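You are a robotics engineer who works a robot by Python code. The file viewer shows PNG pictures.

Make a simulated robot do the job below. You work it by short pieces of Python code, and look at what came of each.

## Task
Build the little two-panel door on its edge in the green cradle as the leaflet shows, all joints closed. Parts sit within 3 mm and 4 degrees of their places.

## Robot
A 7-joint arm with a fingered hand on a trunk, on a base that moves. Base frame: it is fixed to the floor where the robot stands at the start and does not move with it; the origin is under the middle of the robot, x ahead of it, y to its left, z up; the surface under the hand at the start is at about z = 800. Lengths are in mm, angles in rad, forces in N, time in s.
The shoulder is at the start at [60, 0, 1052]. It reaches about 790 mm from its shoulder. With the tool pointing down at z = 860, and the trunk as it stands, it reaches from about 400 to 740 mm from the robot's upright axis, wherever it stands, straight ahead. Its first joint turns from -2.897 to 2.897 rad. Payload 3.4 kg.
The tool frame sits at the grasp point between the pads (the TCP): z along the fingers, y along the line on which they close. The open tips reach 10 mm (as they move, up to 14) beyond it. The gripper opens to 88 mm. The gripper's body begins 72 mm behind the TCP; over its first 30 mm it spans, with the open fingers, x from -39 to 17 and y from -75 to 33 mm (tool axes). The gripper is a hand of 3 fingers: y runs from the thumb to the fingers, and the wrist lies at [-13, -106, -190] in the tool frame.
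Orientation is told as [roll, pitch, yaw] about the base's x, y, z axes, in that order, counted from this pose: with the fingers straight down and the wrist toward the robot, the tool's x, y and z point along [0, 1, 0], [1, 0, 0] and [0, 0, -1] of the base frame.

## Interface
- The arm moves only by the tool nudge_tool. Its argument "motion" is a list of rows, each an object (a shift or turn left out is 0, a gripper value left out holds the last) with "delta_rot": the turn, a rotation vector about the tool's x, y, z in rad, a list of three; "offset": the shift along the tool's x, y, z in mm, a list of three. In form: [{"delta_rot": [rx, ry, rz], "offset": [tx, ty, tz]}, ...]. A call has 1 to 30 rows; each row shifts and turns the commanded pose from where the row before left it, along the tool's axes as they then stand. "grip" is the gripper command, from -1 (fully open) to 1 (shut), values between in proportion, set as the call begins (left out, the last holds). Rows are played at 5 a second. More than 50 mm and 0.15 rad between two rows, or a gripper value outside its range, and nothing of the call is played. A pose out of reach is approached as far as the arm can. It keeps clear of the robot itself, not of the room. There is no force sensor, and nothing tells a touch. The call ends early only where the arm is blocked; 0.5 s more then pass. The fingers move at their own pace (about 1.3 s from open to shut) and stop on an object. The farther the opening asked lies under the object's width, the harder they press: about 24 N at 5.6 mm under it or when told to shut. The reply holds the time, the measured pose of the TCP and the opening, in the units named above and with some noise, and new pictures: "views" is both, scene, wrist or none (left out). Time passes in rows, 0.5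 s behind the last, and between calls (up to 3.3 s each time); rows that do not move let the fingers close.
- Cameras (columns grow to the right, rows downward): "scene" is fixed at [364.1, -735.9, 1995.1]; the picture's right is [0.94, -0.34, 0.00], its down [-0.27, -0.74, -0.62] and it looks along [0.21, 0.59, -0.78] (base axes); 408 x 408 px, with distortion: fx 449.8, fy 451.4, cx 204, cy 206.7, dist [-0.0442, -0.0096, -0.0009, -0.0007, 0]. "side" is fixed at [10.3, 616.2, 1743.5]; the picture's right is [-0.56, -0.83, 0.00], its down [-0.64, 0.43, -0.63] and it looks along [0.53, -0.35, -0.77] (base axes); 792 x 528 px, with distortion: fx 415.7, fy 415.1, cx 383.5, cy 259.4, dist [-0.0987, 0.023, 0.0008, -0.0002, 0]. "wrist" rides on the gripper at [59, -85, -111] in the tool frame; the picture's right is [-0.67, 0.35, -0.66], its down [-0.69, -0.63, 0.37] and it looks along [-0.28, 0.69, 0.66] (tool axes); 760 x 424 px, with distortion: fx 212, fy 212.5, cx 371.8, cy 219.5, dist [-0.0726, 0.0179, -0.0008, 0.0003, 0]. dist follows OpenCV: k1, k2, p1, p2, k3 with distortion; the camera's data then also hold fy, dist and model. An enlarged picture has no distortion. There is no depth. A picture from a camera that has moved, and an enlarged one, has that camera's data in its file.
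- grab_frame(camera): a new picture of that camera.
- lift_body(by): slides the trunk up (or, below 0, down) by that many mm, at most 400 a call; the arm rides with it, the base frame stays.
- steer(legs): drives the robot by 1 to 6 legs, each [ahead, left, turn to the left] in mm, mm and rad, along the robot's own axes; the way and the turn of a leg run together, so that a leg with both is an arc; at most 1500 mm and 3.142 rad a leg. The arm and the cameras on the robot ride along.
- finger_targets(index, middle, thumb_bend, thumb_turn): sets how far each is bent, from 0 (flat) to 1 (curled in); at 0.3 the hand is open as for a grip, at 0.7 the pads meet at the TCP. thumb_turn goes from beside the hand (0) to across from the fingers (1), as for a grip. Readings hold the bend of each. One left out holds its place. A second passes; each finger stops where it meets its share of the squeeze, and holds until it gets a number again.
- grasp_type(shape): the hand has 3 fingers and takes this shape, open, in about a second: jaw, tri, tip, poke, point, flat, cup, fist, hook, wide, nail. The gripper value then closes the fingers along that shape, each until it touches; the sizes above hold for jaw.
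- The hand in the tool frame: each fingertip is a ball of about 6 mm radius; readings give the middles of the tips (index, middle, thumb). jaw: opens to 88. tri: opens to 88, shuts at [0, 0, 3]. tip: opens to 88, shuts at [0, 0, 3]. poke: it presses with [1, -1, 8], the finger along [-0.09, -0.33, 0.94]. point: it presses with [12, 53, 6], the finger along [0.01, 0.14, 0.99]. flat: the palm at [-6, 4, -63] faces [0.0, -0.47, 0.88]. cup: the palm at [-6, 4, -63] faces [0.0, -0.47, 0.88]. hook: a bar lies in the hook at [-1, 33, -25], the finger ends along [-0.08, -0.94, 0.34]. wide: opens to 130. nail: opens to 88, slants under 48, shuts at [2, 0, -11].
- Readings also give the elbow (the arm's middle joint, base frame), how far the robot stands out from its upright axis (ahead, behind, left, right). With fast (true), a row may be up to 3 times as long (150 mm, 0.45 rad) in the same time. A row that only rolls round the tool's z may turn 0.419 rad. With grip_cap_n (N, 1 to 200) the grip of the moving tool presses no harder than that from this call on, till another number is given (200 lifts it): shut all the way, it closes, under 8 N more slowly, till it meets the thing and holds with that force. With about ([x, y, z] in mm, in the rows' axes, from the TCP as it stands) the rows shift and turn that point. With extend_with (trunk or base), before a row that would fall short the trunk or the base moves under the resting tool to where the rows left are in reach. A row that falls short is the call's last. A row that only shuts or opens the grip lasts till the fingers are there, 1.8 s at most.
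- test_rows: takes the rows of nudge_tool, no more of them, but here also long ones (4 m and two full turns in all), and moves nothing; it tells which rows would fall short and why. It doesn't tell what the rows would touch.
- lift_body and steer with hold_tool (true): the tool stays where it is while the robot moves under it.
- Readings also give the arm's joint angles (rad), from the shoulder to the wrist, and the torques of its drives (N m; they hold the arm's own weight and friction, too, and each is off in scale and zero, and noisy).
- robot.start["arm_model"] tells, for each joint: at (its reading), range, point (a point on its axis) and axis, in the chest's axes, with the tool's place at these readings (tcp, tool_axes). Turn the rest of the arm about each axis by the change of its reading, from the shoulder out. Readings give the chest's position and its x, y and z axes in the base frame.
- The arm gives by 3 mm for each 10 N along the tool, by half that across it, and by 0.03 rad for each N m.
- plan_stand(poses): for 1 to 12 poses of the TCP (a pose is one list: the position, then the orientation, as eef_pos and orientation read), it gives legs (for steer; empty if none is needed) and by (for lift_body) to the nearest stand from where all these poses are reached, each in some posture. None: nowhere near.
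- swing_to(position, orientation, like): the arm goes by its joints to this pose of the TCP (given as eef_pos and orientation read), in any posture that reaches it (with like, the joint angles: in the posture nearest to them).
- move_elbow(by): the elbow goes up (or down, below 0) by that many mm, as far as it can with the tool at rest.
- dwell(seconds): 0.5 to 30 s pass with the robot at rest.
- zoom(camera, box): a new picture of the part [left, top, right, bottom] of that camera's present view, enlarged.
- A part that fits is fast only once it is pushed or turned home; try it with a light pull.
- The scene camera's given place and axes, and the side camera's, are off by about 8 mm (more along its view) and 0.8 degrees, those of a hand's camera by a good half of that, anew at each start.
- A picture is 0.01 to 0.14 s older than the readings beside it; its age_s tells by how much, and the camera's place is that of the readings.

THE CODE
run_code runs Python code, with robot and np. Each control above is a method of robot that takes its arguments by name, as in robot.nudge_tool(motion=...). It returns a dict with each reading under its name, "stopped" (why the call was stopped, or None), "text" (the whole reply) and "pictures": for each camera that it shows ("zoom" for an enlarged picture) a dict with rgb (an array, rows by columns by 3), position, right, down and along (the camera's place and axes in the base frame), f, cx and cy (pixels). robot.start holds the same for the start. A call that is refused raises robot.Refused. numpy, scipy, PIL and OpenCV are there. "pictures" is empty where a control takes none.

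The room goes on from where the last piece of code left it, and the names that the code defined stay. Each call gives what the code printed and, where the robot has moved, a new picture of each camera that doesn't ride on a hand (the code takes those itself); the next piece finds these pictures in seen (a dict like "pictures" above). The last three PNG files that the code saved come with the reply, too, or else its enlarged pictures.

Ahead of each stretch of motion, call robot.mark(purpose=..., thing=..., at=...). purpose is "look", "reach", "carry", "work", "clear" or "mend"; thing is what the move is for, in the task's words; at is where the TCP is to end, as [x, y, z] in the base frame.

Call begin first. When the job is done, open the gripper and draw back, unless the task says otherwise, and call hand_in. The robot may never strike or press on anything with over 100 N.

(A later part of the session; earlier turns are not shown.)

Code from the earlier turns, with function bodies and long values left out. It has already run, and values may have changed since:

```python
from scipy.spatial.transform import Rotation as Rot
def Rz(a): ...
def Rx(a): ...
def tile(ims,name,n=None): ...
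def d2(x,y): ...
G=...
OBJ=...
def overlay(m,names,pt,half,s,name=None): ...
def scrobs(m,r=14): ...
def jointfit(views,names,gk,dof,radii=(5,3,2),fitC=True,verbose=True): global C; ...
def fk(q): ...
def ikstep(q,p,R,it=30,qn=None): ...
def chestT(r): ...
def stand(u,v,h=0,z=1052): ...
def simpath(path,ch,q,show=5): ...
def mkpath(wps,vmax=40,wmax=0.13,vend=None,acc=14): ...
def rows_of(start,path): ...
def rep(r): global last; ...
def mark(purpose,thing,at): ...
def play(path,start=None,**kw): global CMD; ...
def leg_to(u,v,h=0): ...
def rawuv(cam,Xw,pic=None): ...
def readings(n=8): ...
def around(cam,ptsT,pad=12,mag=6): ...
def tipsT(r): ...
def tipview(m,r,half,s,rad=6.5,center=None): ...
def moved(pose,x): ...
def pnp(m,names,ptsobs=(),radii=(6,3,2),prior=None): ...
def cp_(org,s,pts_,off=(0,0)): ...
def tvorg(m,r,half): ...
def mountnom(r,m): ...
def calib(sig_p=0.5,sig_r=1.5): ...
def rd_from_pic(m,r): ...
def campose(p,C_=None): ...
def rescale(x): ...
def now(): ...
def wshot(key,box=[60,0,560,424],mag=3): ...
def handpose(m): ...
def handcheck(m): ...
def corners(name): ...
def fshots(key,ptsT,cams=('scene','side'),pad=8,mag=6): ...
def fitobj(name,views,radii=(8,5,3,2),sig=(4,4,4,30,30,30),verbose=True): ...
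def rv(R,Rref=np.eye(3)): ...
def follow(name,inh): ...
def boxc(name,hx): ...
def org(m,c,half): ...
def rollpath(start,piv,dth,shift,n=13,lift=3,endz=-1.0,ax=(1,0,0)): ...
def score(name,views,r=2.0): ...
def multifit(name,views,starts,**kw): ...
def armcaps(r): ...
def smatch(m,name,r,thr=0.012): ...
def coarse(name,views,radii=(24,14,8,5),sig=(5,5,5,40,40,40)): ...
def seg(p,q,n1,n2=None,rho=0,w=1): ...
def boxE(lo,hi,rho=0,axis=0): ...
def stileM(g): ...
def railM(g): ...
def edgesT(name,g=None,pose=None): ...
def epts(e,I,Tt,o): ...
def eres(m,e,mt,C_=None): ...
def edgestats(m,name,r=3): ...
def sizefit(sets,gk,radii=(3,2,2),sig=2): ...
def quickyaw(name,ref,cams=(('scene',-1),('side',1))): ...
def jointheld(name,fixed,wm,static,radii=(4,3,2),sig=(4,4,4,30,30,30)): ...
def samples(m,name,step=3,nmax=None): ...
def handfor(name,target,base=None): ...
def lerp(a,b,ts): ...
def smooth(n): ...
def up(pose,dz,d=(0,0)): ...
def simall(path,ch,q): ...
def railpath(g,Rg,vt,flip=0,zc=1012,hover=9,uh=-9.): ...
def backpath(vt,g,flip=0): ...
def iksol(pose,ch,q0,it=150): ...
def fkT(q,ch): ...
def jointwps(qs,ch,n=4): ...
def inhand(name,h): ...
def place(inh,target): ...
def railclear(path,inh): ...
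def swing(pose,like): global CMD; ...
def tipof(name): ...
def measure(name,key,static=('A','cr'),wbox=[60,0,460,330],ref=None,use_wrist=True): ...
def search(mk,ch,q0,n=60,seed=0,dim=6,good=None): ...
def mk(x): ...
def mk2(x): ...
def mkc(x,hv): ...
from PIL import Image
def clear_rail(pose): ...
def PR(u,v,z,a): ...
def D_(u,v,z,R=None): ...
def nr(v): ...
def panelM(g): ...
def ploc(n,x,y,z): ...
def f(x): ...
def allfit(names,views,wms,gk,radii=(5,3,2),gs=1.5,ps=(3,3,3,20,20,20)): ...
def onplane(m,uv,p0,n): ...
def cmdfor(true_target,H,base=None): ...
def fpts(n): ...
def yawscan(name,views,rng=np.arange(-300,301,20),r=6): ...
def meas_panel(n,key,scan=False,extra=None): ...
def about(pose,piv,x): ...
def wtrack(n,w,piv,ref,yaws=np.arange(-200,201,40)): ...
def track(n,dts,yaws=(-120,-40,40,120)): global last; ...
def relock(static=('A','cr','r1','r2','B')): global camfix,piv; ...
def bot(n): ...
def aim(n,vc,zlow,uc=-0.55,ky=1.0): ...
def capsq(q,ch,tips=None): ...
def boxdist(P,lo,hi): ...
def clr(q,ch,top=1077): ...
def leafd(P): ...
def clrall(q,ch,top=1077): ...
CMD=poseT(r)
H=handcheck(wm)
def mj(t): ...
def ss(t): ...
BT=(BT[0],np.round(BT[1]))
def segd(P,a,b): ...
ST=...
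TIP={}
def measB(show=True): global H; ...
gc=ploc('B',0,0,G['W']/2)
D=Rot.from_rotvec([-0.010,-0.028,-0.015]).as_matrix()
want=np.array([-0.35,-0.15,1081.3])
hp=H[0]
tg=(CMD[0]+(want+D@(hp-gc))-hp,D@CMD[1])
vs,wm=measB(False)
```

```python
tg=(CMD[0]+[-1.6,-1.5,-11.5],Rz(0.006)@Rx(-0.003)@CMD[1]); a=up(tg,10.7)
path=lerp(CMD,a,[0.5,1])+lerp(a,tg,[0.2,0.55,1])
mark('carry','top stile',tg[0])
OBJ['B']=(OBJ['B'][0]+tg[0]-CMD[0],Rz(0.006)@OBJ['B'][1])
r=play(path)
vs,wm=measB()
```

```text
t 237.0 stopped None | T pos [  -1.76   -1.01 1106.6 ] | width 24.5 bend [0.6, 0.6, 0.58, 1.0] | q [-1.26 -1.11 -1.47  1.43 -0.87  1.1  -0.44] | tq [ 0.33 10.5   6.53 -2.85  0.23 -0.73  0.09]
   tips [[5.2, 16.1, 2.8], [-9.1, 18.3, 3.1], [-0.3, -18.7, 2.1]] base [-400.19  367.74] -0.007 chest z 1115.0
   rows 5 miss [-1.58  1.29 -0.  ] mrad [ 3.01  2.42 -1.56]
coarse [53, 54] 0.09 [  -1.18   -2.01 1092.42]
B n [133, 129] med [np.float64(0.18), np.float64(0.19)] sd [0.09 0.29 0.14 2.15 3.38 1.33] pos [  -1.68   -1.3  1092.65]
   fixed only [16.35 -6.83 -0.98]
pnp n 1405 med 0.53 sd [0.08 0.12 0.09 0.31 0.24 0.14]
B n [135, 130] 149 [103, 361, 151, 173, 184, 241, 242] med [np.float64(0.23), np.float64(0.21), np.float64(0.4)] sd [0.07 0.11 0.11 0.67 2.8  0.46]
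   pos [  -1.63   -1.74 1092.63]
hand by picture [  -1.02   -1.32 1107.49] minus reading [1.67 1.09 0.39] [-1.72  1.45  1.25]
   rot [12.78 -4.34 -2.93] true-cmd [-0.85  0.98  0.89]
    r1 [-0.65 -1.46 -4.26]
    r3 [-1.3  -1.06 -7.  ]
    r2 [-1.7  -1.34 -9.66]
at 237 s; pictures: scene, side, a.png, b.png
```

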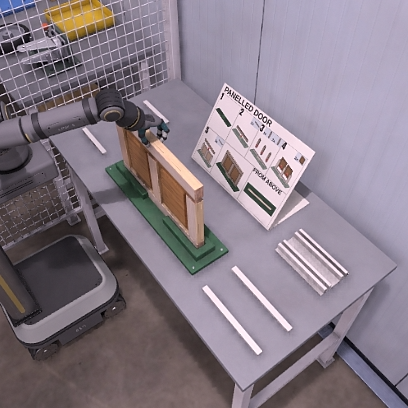

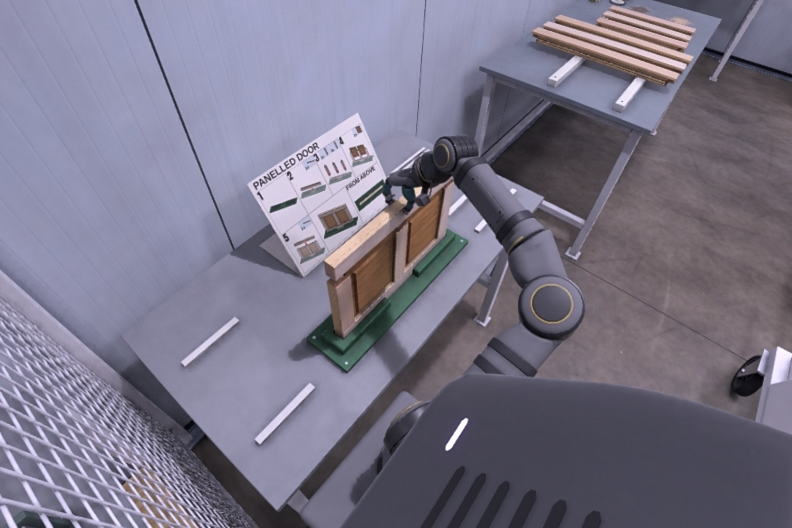

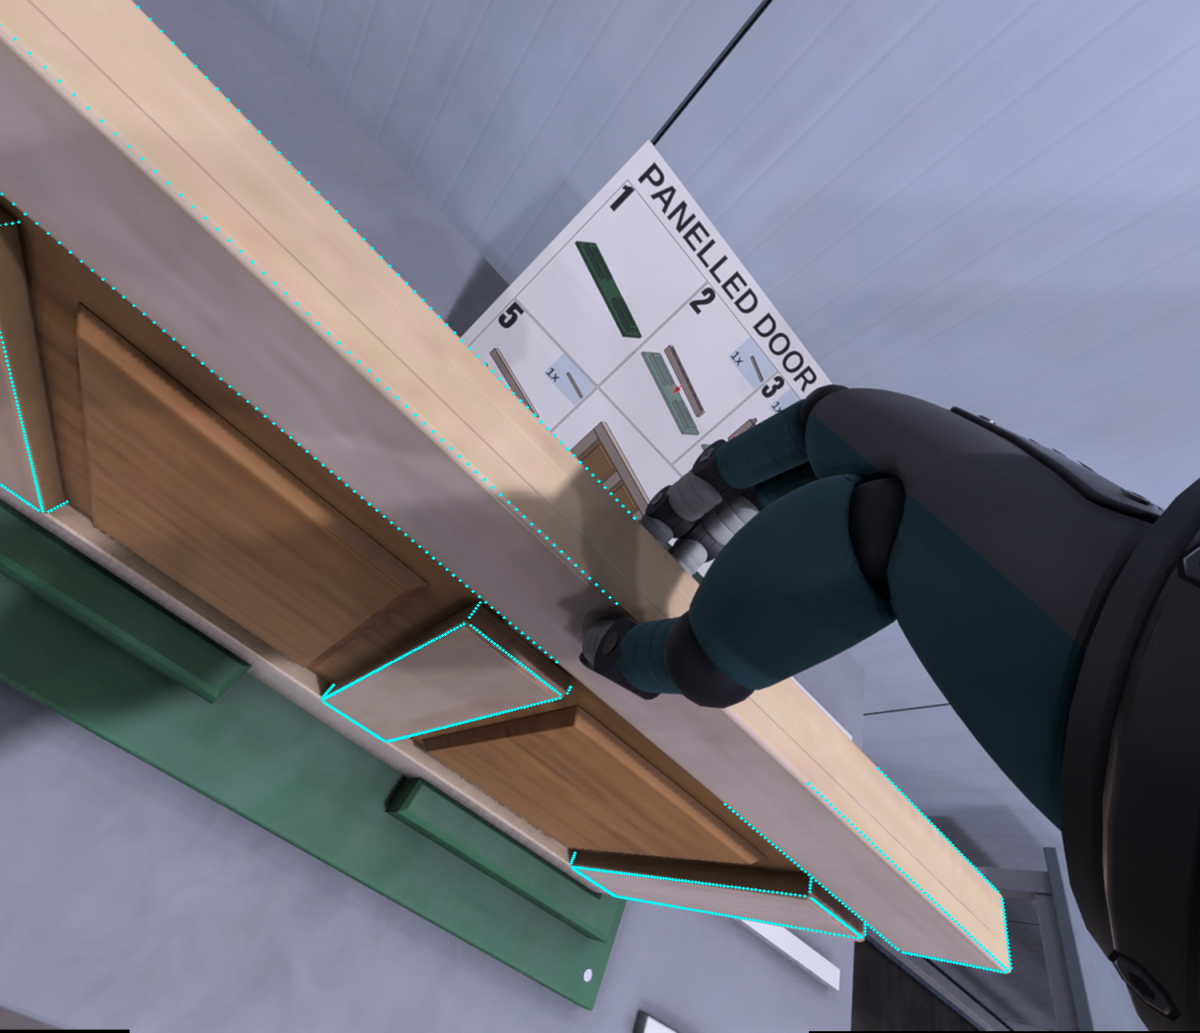

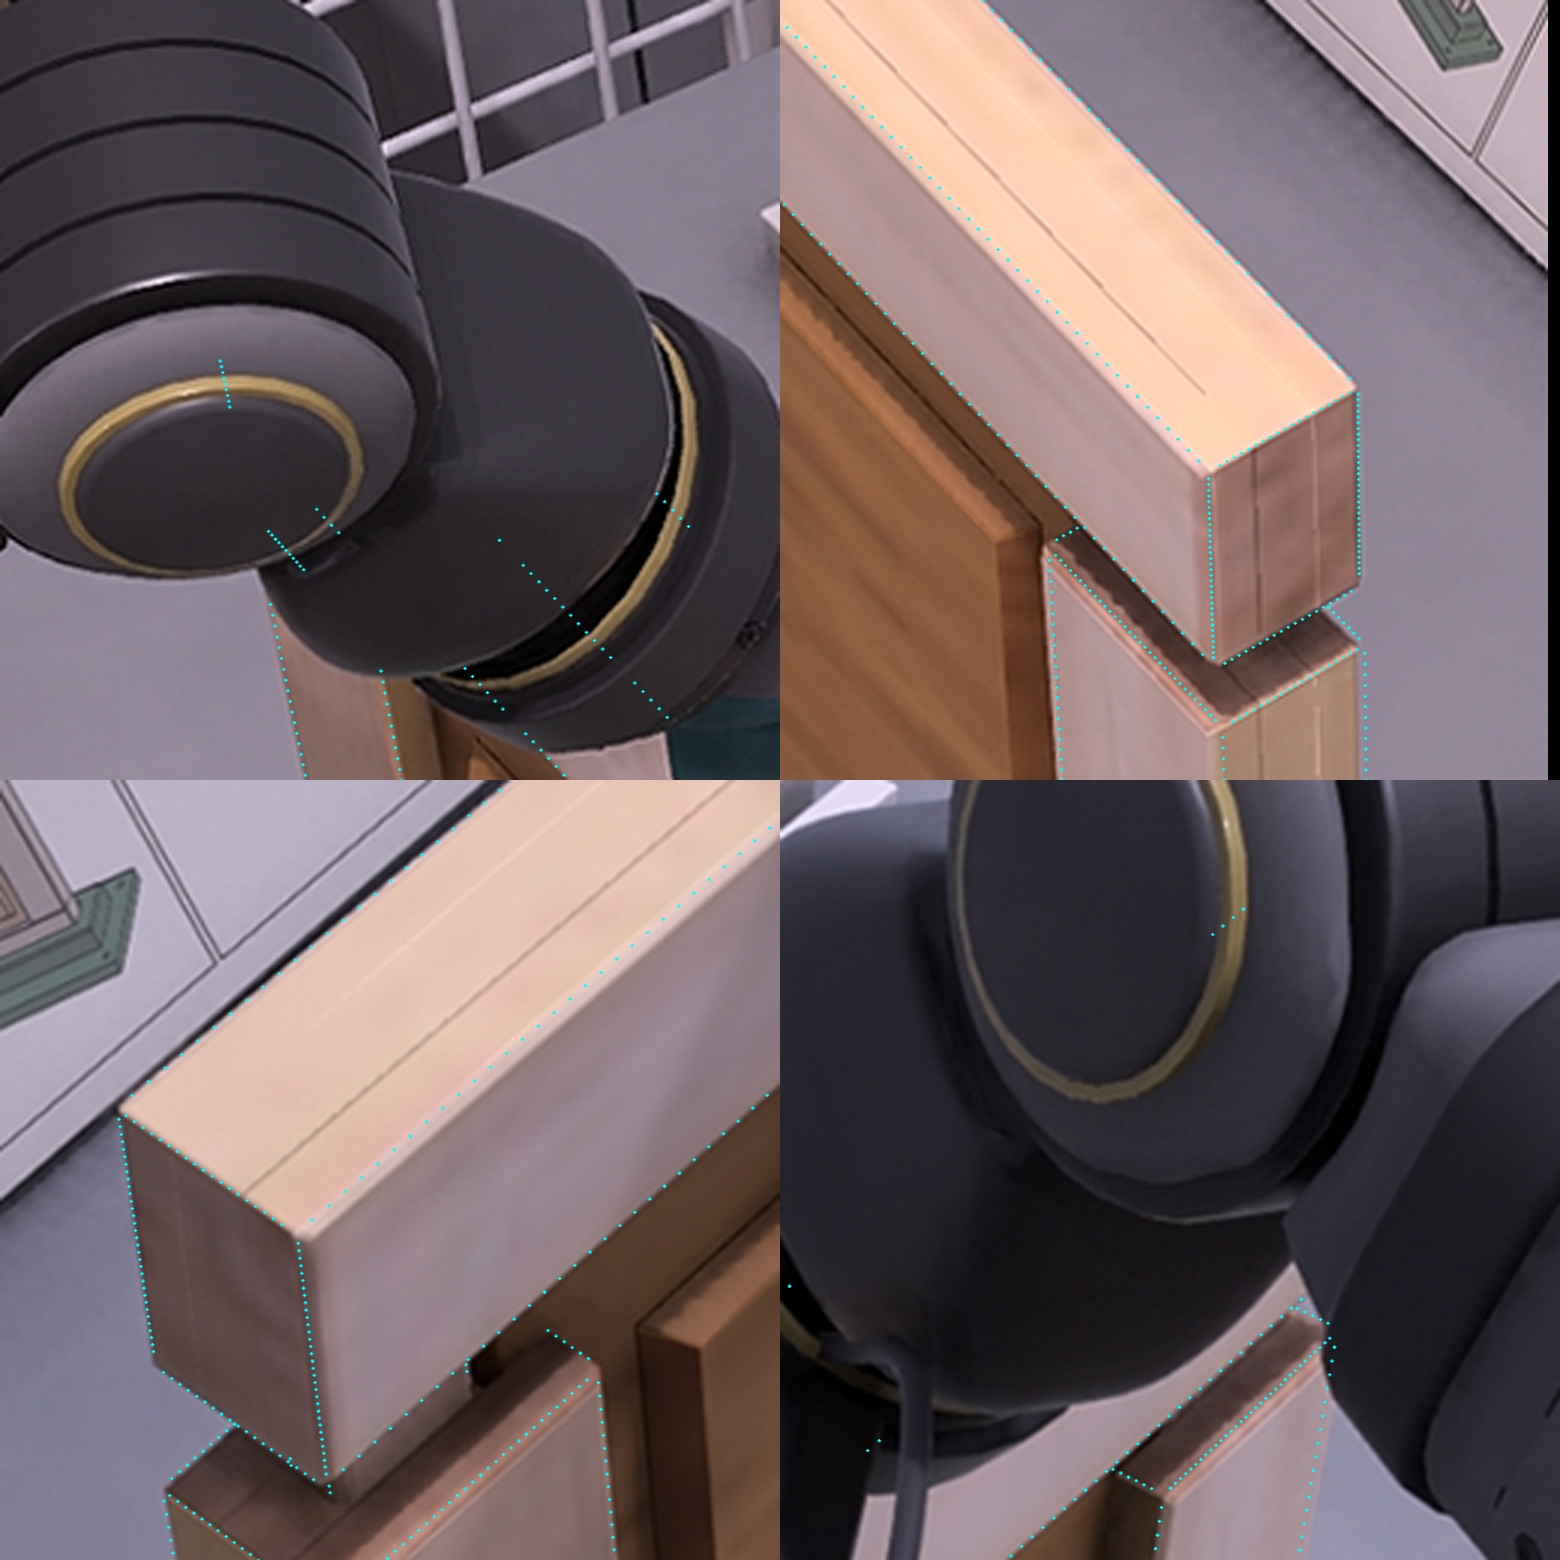

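```python
tg=(CMD[0]+[0.6,0.6,-21.0],Rx(-0.010)@CMD[1]); a=up(tg,18)
path=[a]+lerp(a,tg,[0.17,0.36,0.55,0.73,0.88,1])
mark('work','top stile',tg[0])
OBJ['B']=(np.array([-0.6,-0.3,1073.5]),BT[1])
r=play(path)
vs,wm=measB()
```

```text
t 238.7 stopped None | T pos [   0.14    0.09 1088.1 ] | width 24.5 bend [0.6, 0.6, 0.58, 1.0] | q [-1.24 -1.13 -1.5   1.49 -0.89  1.04 -0.43] | tq [ 0.13  9.19  5.45 -2.1   0.19 -0.35  0.07]
   tips [[5.2, 16.1, 2.8], [-9.1, 18.3, 3.1], [-0.3, -18.7, 2.1]] base [-400.19  367.74] -0.007 chest z 1115.1
   rows 7 miss [-0.29  1.79  2.5 ] mrad [ 0.98 -2.5  -1.88]
coarse [48, 48] 0.05 [  -0.99    0.83 1073.11]
B n [119, 125] med [np.float64(0.15), np.float64(0.16)] sd [0.08 0.22 0.14 1.7  3.36 1.06] pos [  -1.27    0.72 1073.13]
   fixed only [1.24 4.12 0.98]
pnp n 1175 med 0.53 sd [0.08 0.14 0.08 0.34 0.24 0.16]
B n [135, 126] 149 [104, 356, 102, 146, 150, 192, 206] med [np.float64(0.19), np.float64(0.23), np.float64(0.46)] sd [0.07 0.1  0.11 0.72 2.72 0.45]
   pos [  -1.24    0.32 1073.16]
hand by picture [  -0.41    0.64 1087.56] minus reading [0.64 0.93 0.57] [0.91 3.97 0.94]
   rot [-2.21  4.94 -1.04] true-cmd [-0.84  2.34  1.96]
    r1 [ -0.84   0.27 -26.68]
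    r3 [ -1.12   0.66 -26.46]
    r2 [ -1.16   0.36 -26.17]
at 239 s; pictures: scene, side, a.png, b.png
```

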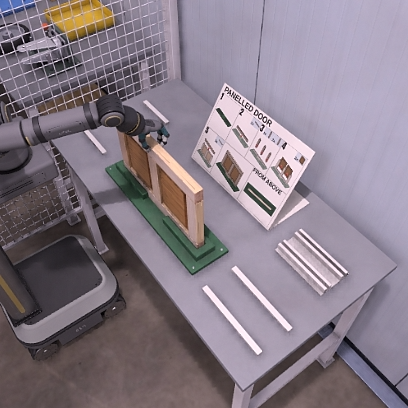

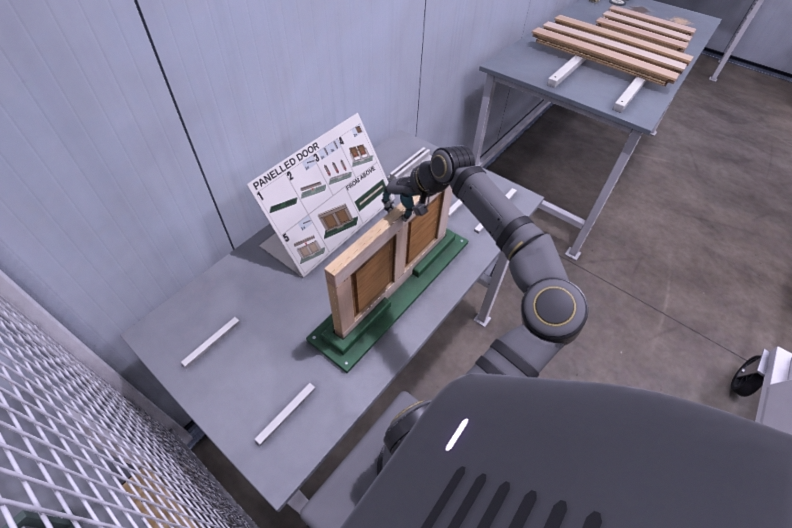

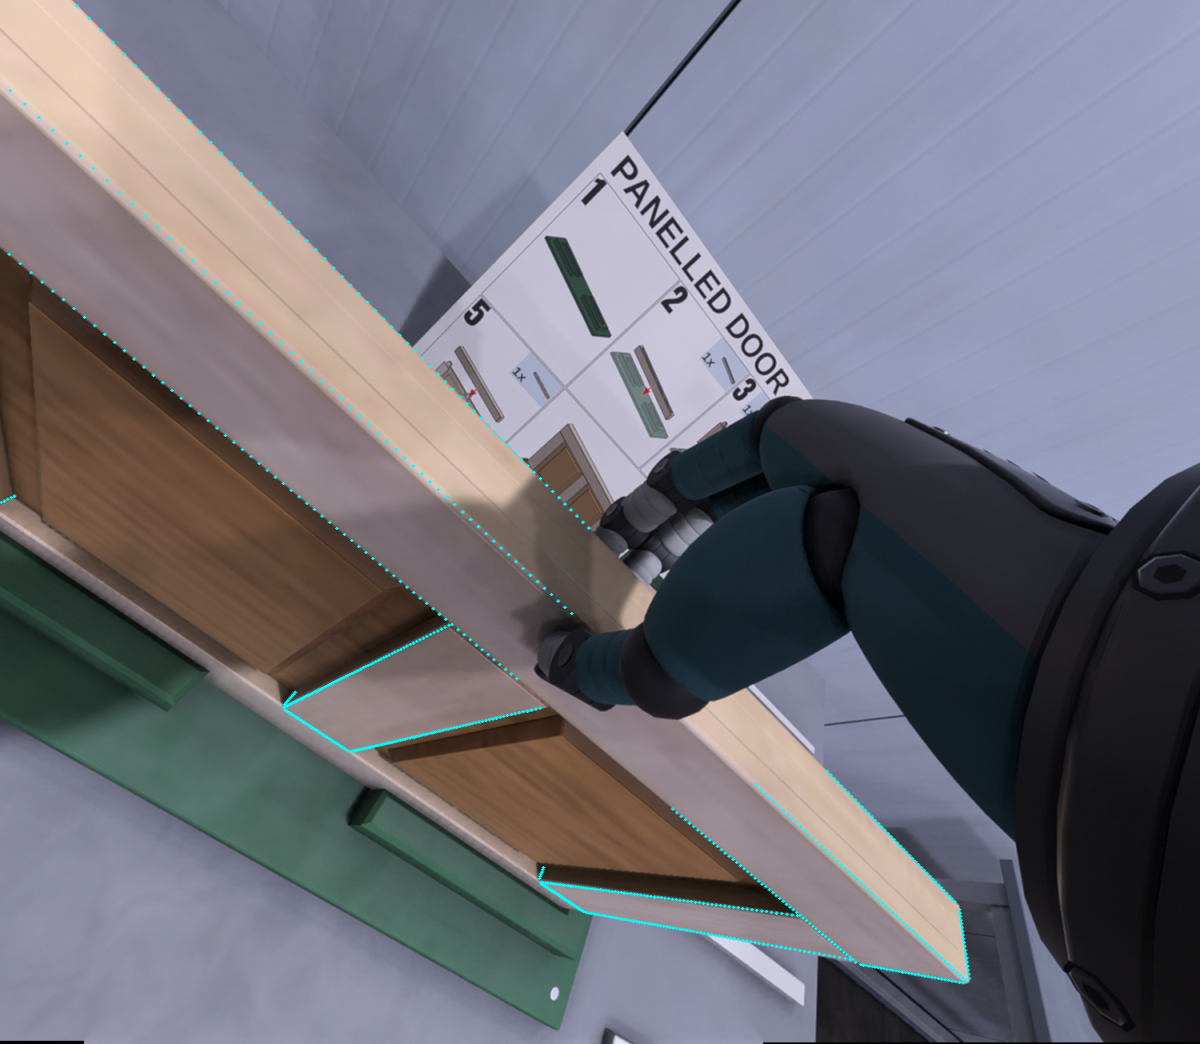

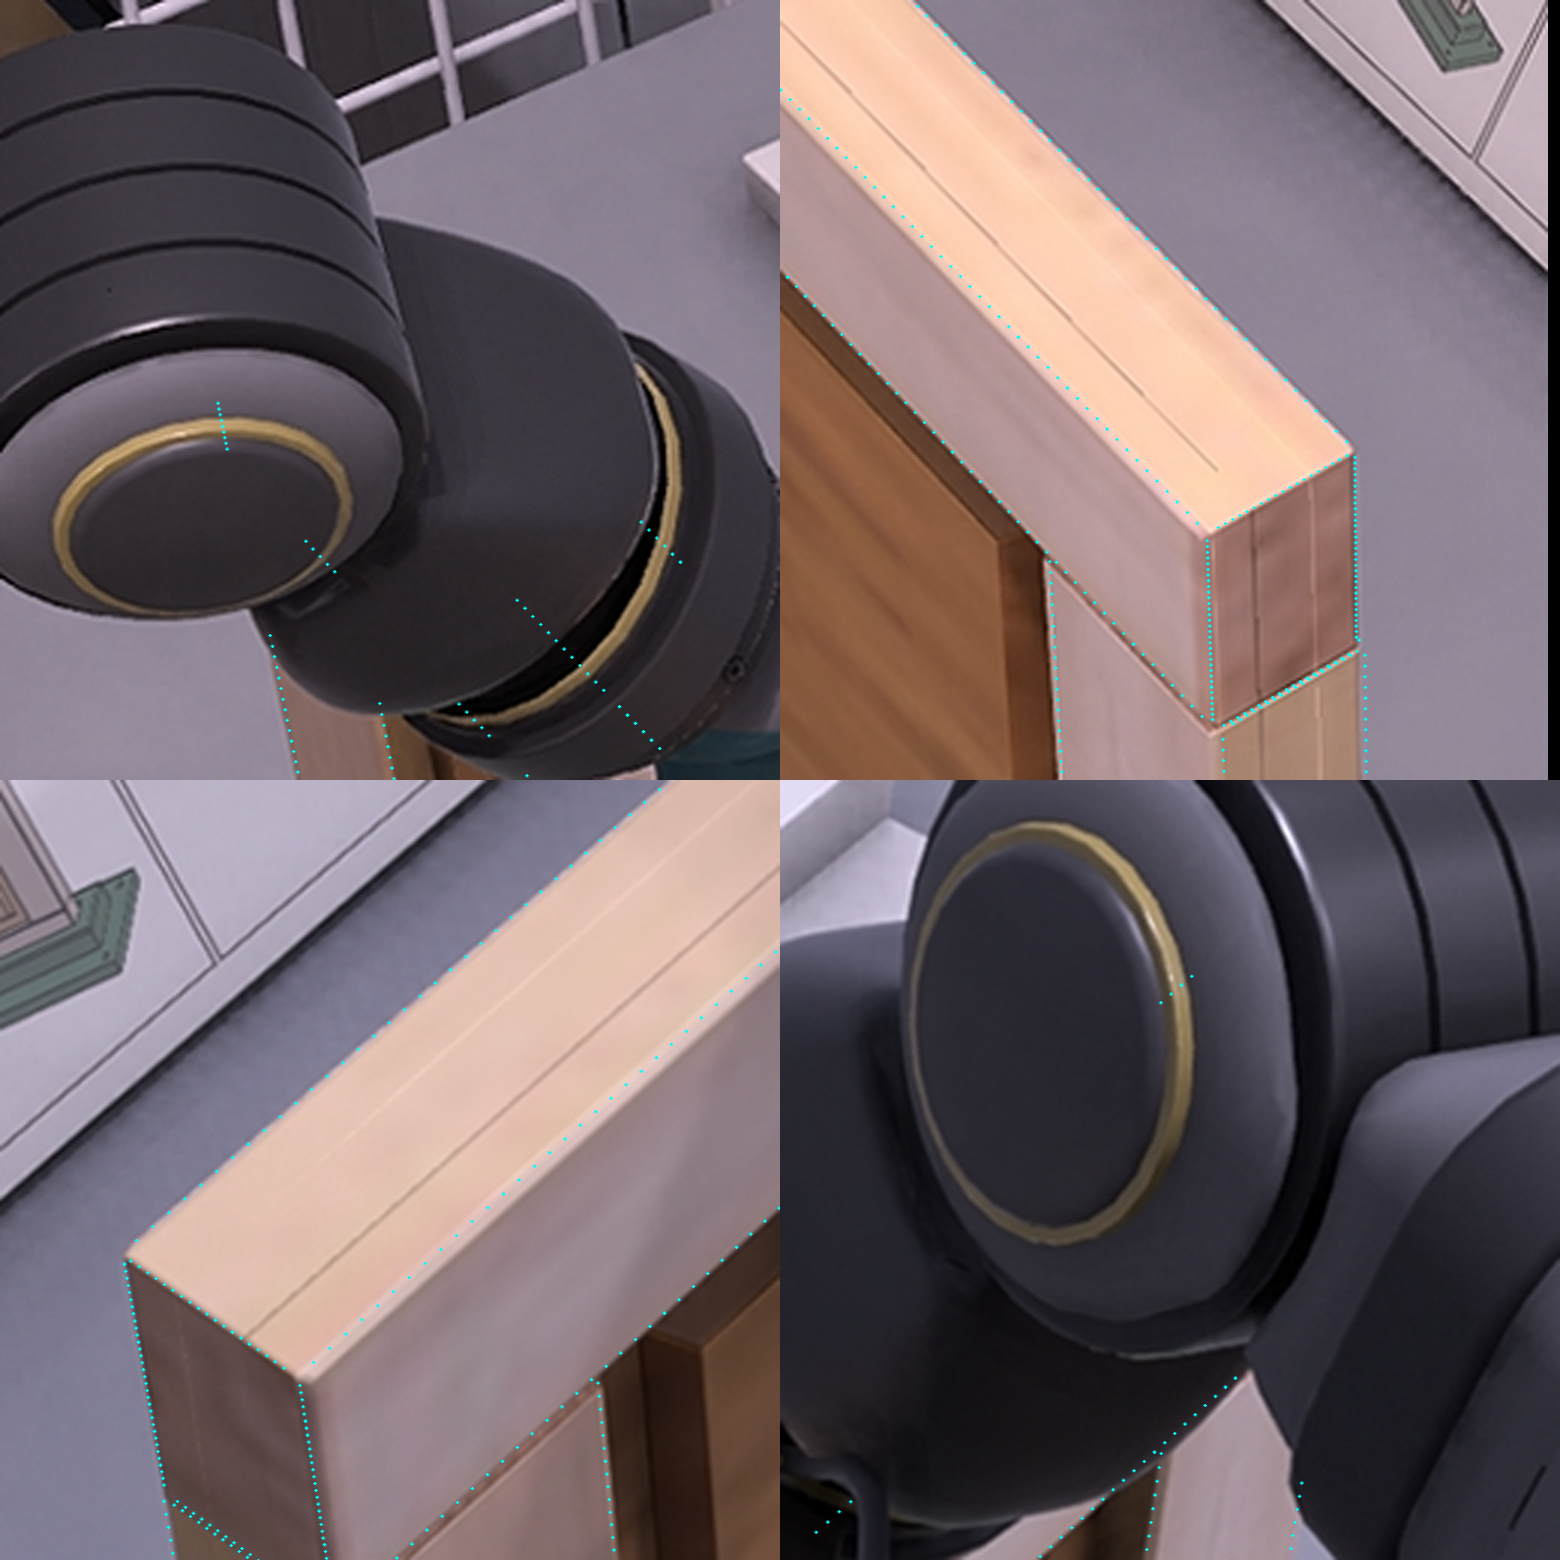

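```python
C0=CMD
tg=(CMD[0]+[0.5,-0.6,-7.0],CMD[1])
mark('work','top stile',tg[0])
r=play([CMD]+lerp(CMD,tg,[0.25,0.55,0.85,1,1]),grip_cap_n=24)
vs,wm=measB()
```

```text
t 240.0 stopped None | T pos [  -0.97    1.26 1085.8 ] | width 21.1 bend [0.61, 0.61, 0.6, 1.0] | q [-1.24 -1.13 -1.5   1.5  -0.9   1.03 -0.43] | tq [ 0.27  6.05 -0.25  0.22 -0.49  1.06 -0.08]
   tips [[5.2, 15.5, 2.6], [-10.9, 17.2, 1.8], [0.8, -18.3, 1.5]] base [-400.19  367.74] -0.007 chest z 1114.8
   rows 6 miss [-1.9   3.56  7.2 ] mrad [-1.03 -3.49 -3.93]
coarse [47, 47] 0.05 [  -0.45    0.94 1072.95]
B n [117, 121] med [np.float64(0.16), np.float64(0.16)] sd [0.09 0.26 0.16 1.98 3.47 1.24] pos [  -0.74    0.75 1073.05]
   fixed only [2.13 7.42 2.46]
pnp n 1214 med 0.46 sd [0.08 0.12 0.08 0.31 0.24 0.15]
B n [135, 128] 149 [104, 353, 105, 157, 151, 196, 205] med [np.float64(0.24), np.float64(0.26), np.float64(0.38)] sd [0.08 0.12 0.12 0.74 2.88 0.5 ]
   pos [  -0.7     0.11 1072.99]
hand by picture [  -0.25    0.97 1086.26] minus reading [1.17 0.61 0.84] [ 1.42 -0.33  0.04]
   rot [-3.12 13.62 -0.79] true-cmd [-1.18  3.27  7.66]
    r1 [ -0.54   0.05 -27.03]
    r3 [ -0.77   0.43 -26.64]
    r2 [ -0.76   0.13 -26.16]
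at 240 s; pictures: scene, side, a.png, b.png
```

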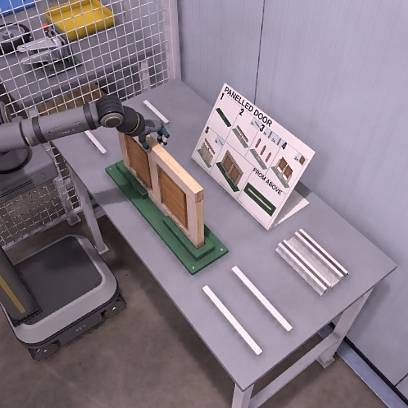

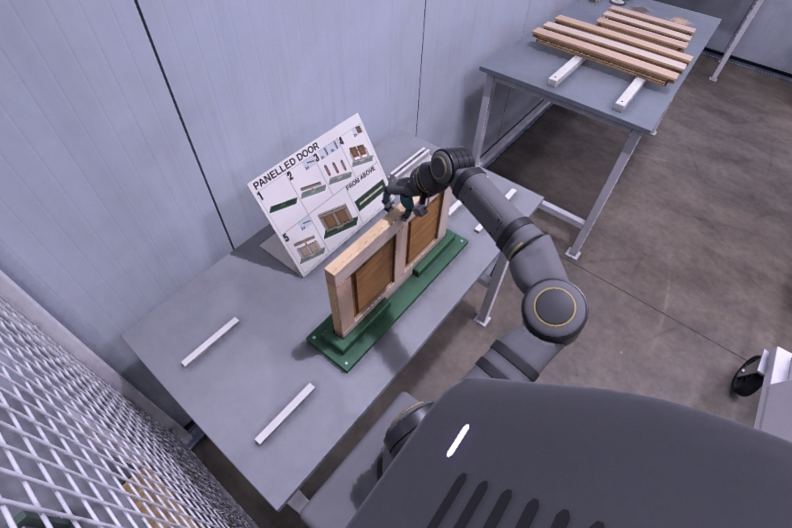

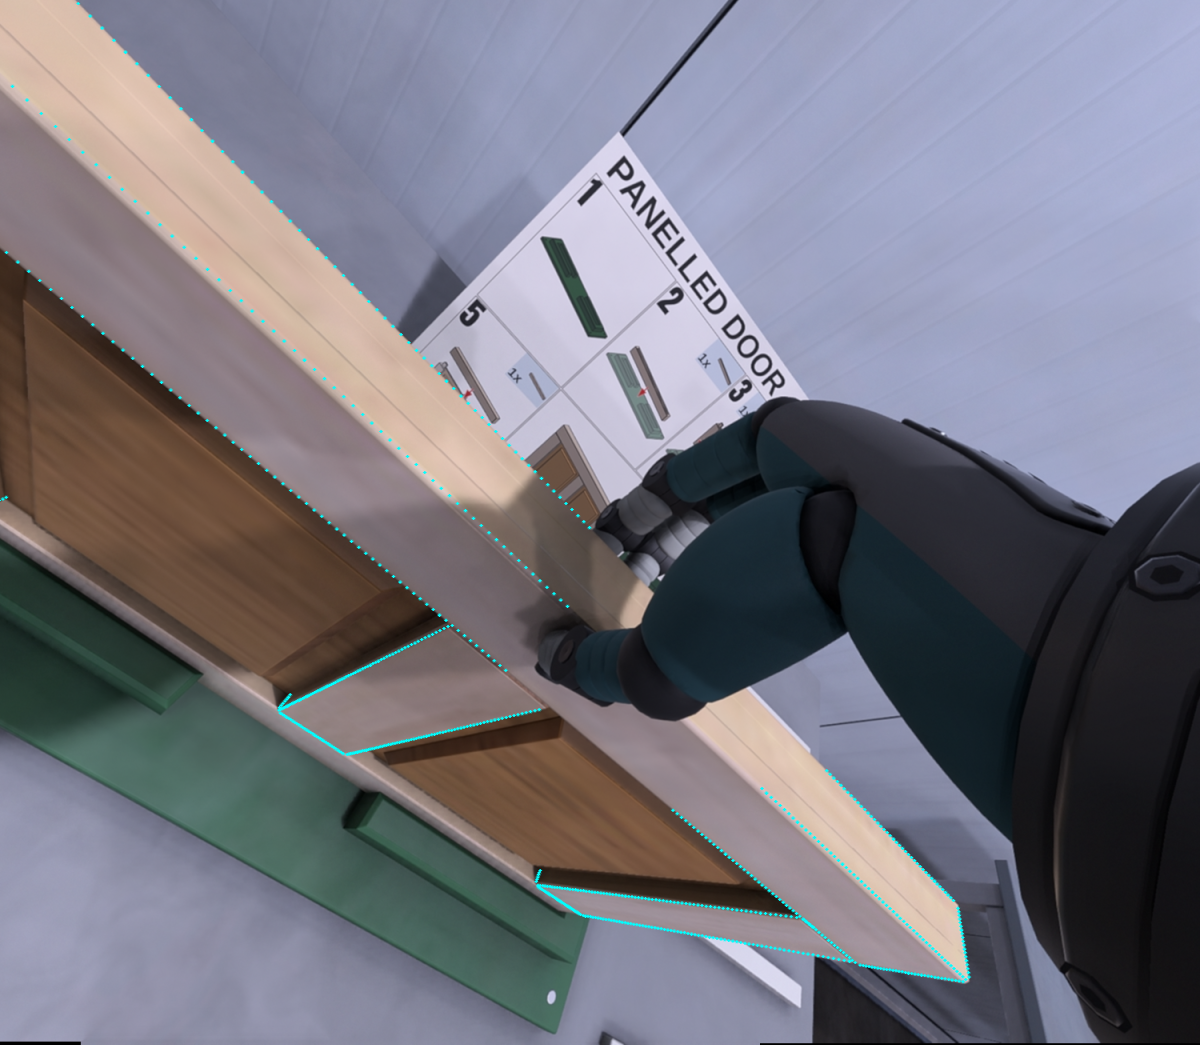

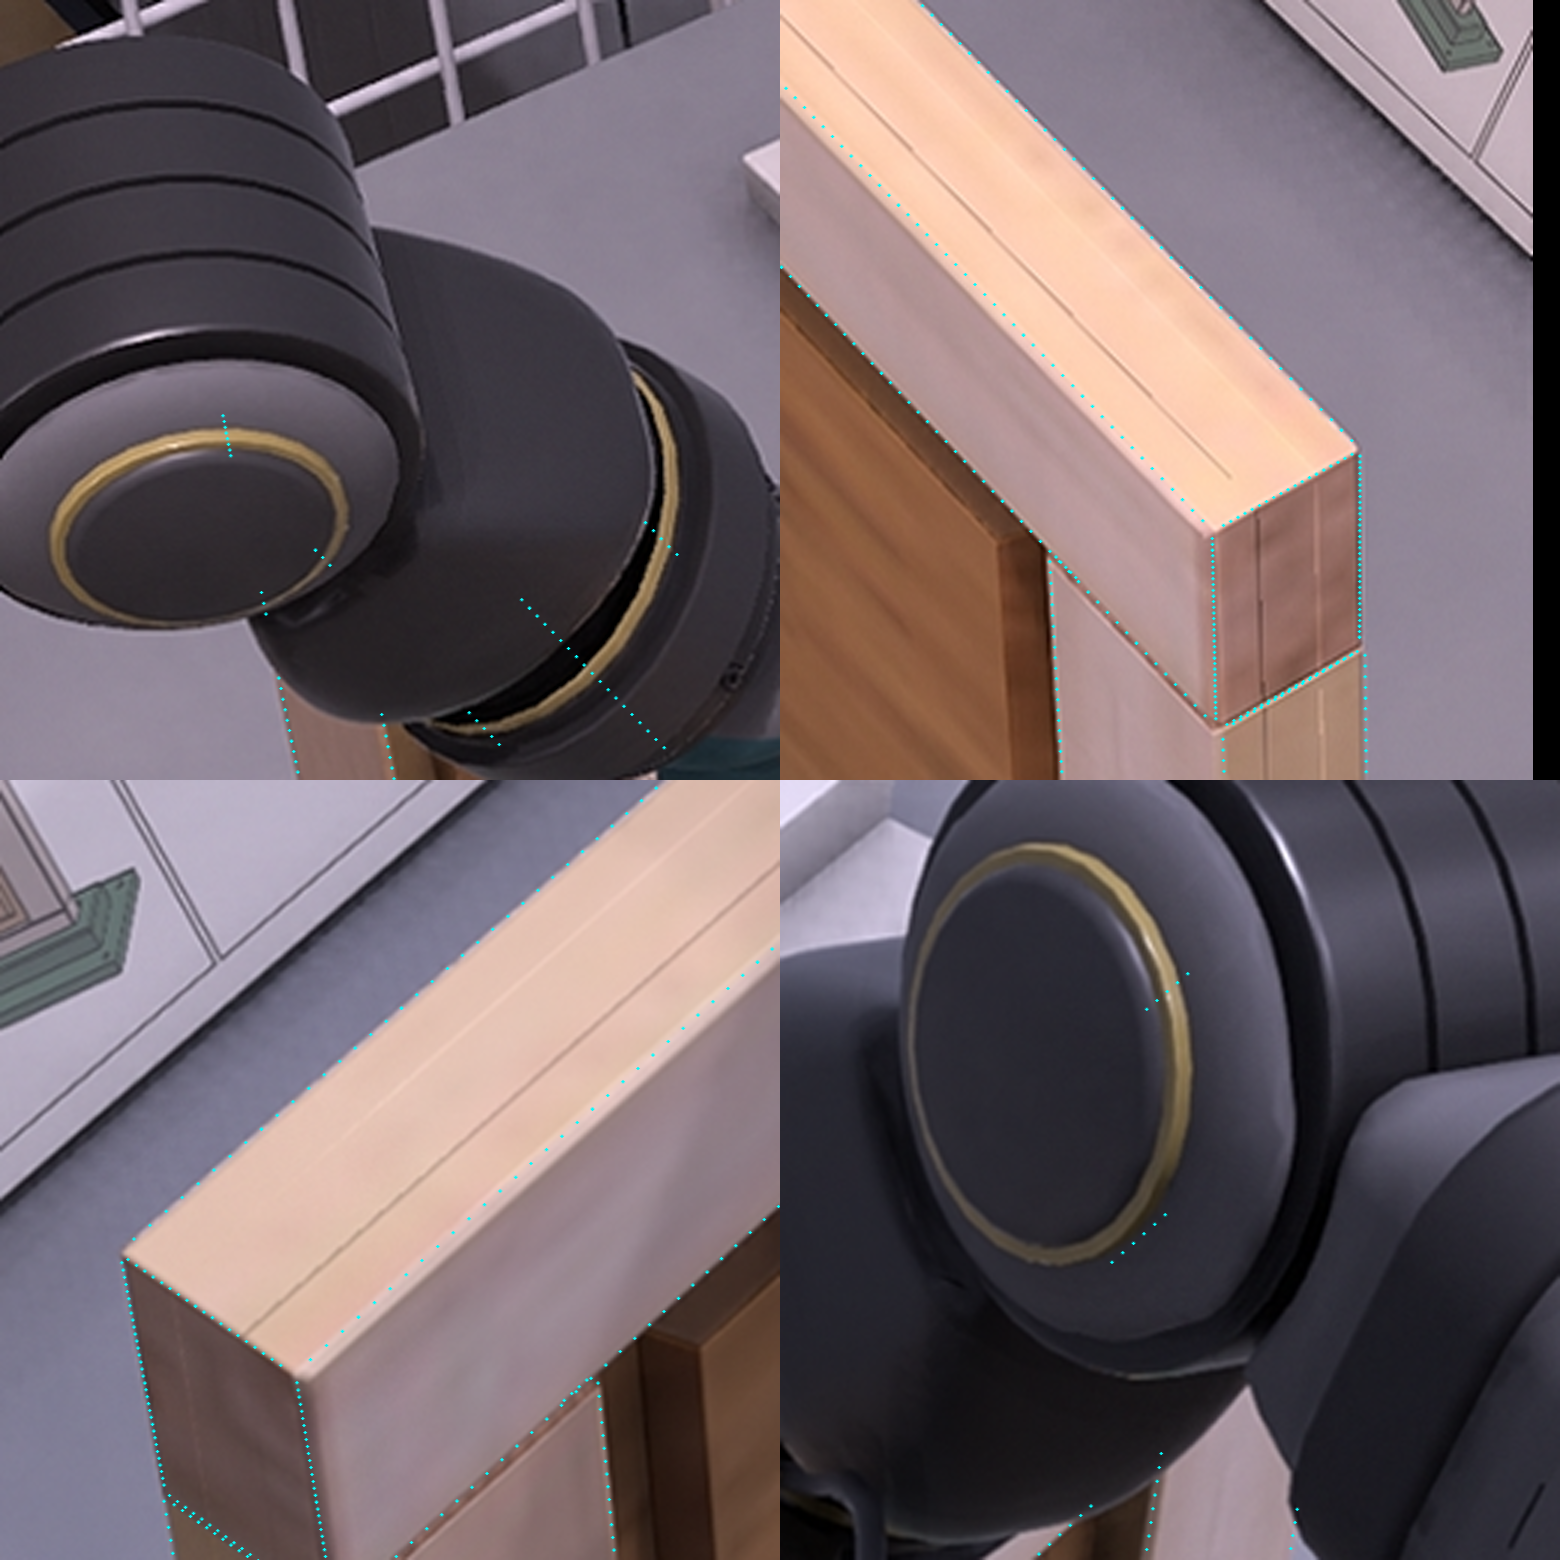

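```python
C1=CMD
pr=(CMD[0]+[0,0.5,-4.5],CMD[1]); pull=(C0[0]+[0.5,0.3,1.0+1.8],C0[1])
mark('work','top stile',pull[0])
r=play(lerp(CMD,pr,[0.5,1,1])+lerp(pr,pull,[0.2,0.5,0.8,0.94,1,1]))
vs,wm=measB()
```

```text
t 241.9 stopped None | T pos [  -0.29    0.74 1088.2 ] | width 20.8 bend [0.61, 0.61, 0.6, 1.0] | q [-1.24 -1.13 -1.5   1.49 -0.89  1.04 -0.43] | tq [-0.29 11.06  7.15 -3.2   0.28 -0.69  0.07]
   tips [[5.2, 15.5, 2.6], [-10.1, 16.8, 3.5], [-0.5, -17.6, 2.2]] base [-400.19  367.74] -0.007 chest z 1114.9
   rows 9 miss [-1.22  2.15 -0.2 ] mrad [ 2.    0.49 -4.85]
coarse [48, 48] 0.11 [  -1.26   -0.11 1073.09]
B n [121, 123] med [np.float64(0.18), np.float64(0.2)] sd [0.08 0.25 0.14 1.79 3.48 1.13] pos [  -1.65    0.06 1073.14]
   fixed only [1.54 7.12 4.84]
pnp n 1111 med 0.42 sd [0.07 0.12 0.1  0.34 0.22 0.15]
B n [139, 123] 94 [103, 349, 91, 152, 149, 174, 201] med [np.float64(0.2), np.float64(0.24), np.float64(0.26)] sd [0.07 0.12 0.11 0.96 2.86 0.51]
   pos [  -1.66   -0.03 1073.13]
hand by picture [   0.03   -0.36 1088.23] minus reading [2.28 1.28 1.24] [2.23 4.89 1.8 ]
   rot [0.6  3.45 4.4 ] true-cmd [-0.89  1.04 -0.17]
    r1 [ -2.29  -0.02 -26.16]
    r3 [ -1.5    0.37 -26.5 ]
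    r2 [ -0.47   0.07 -26.76]
at 242 s; pictures: scene, side, a.png, b.png
```

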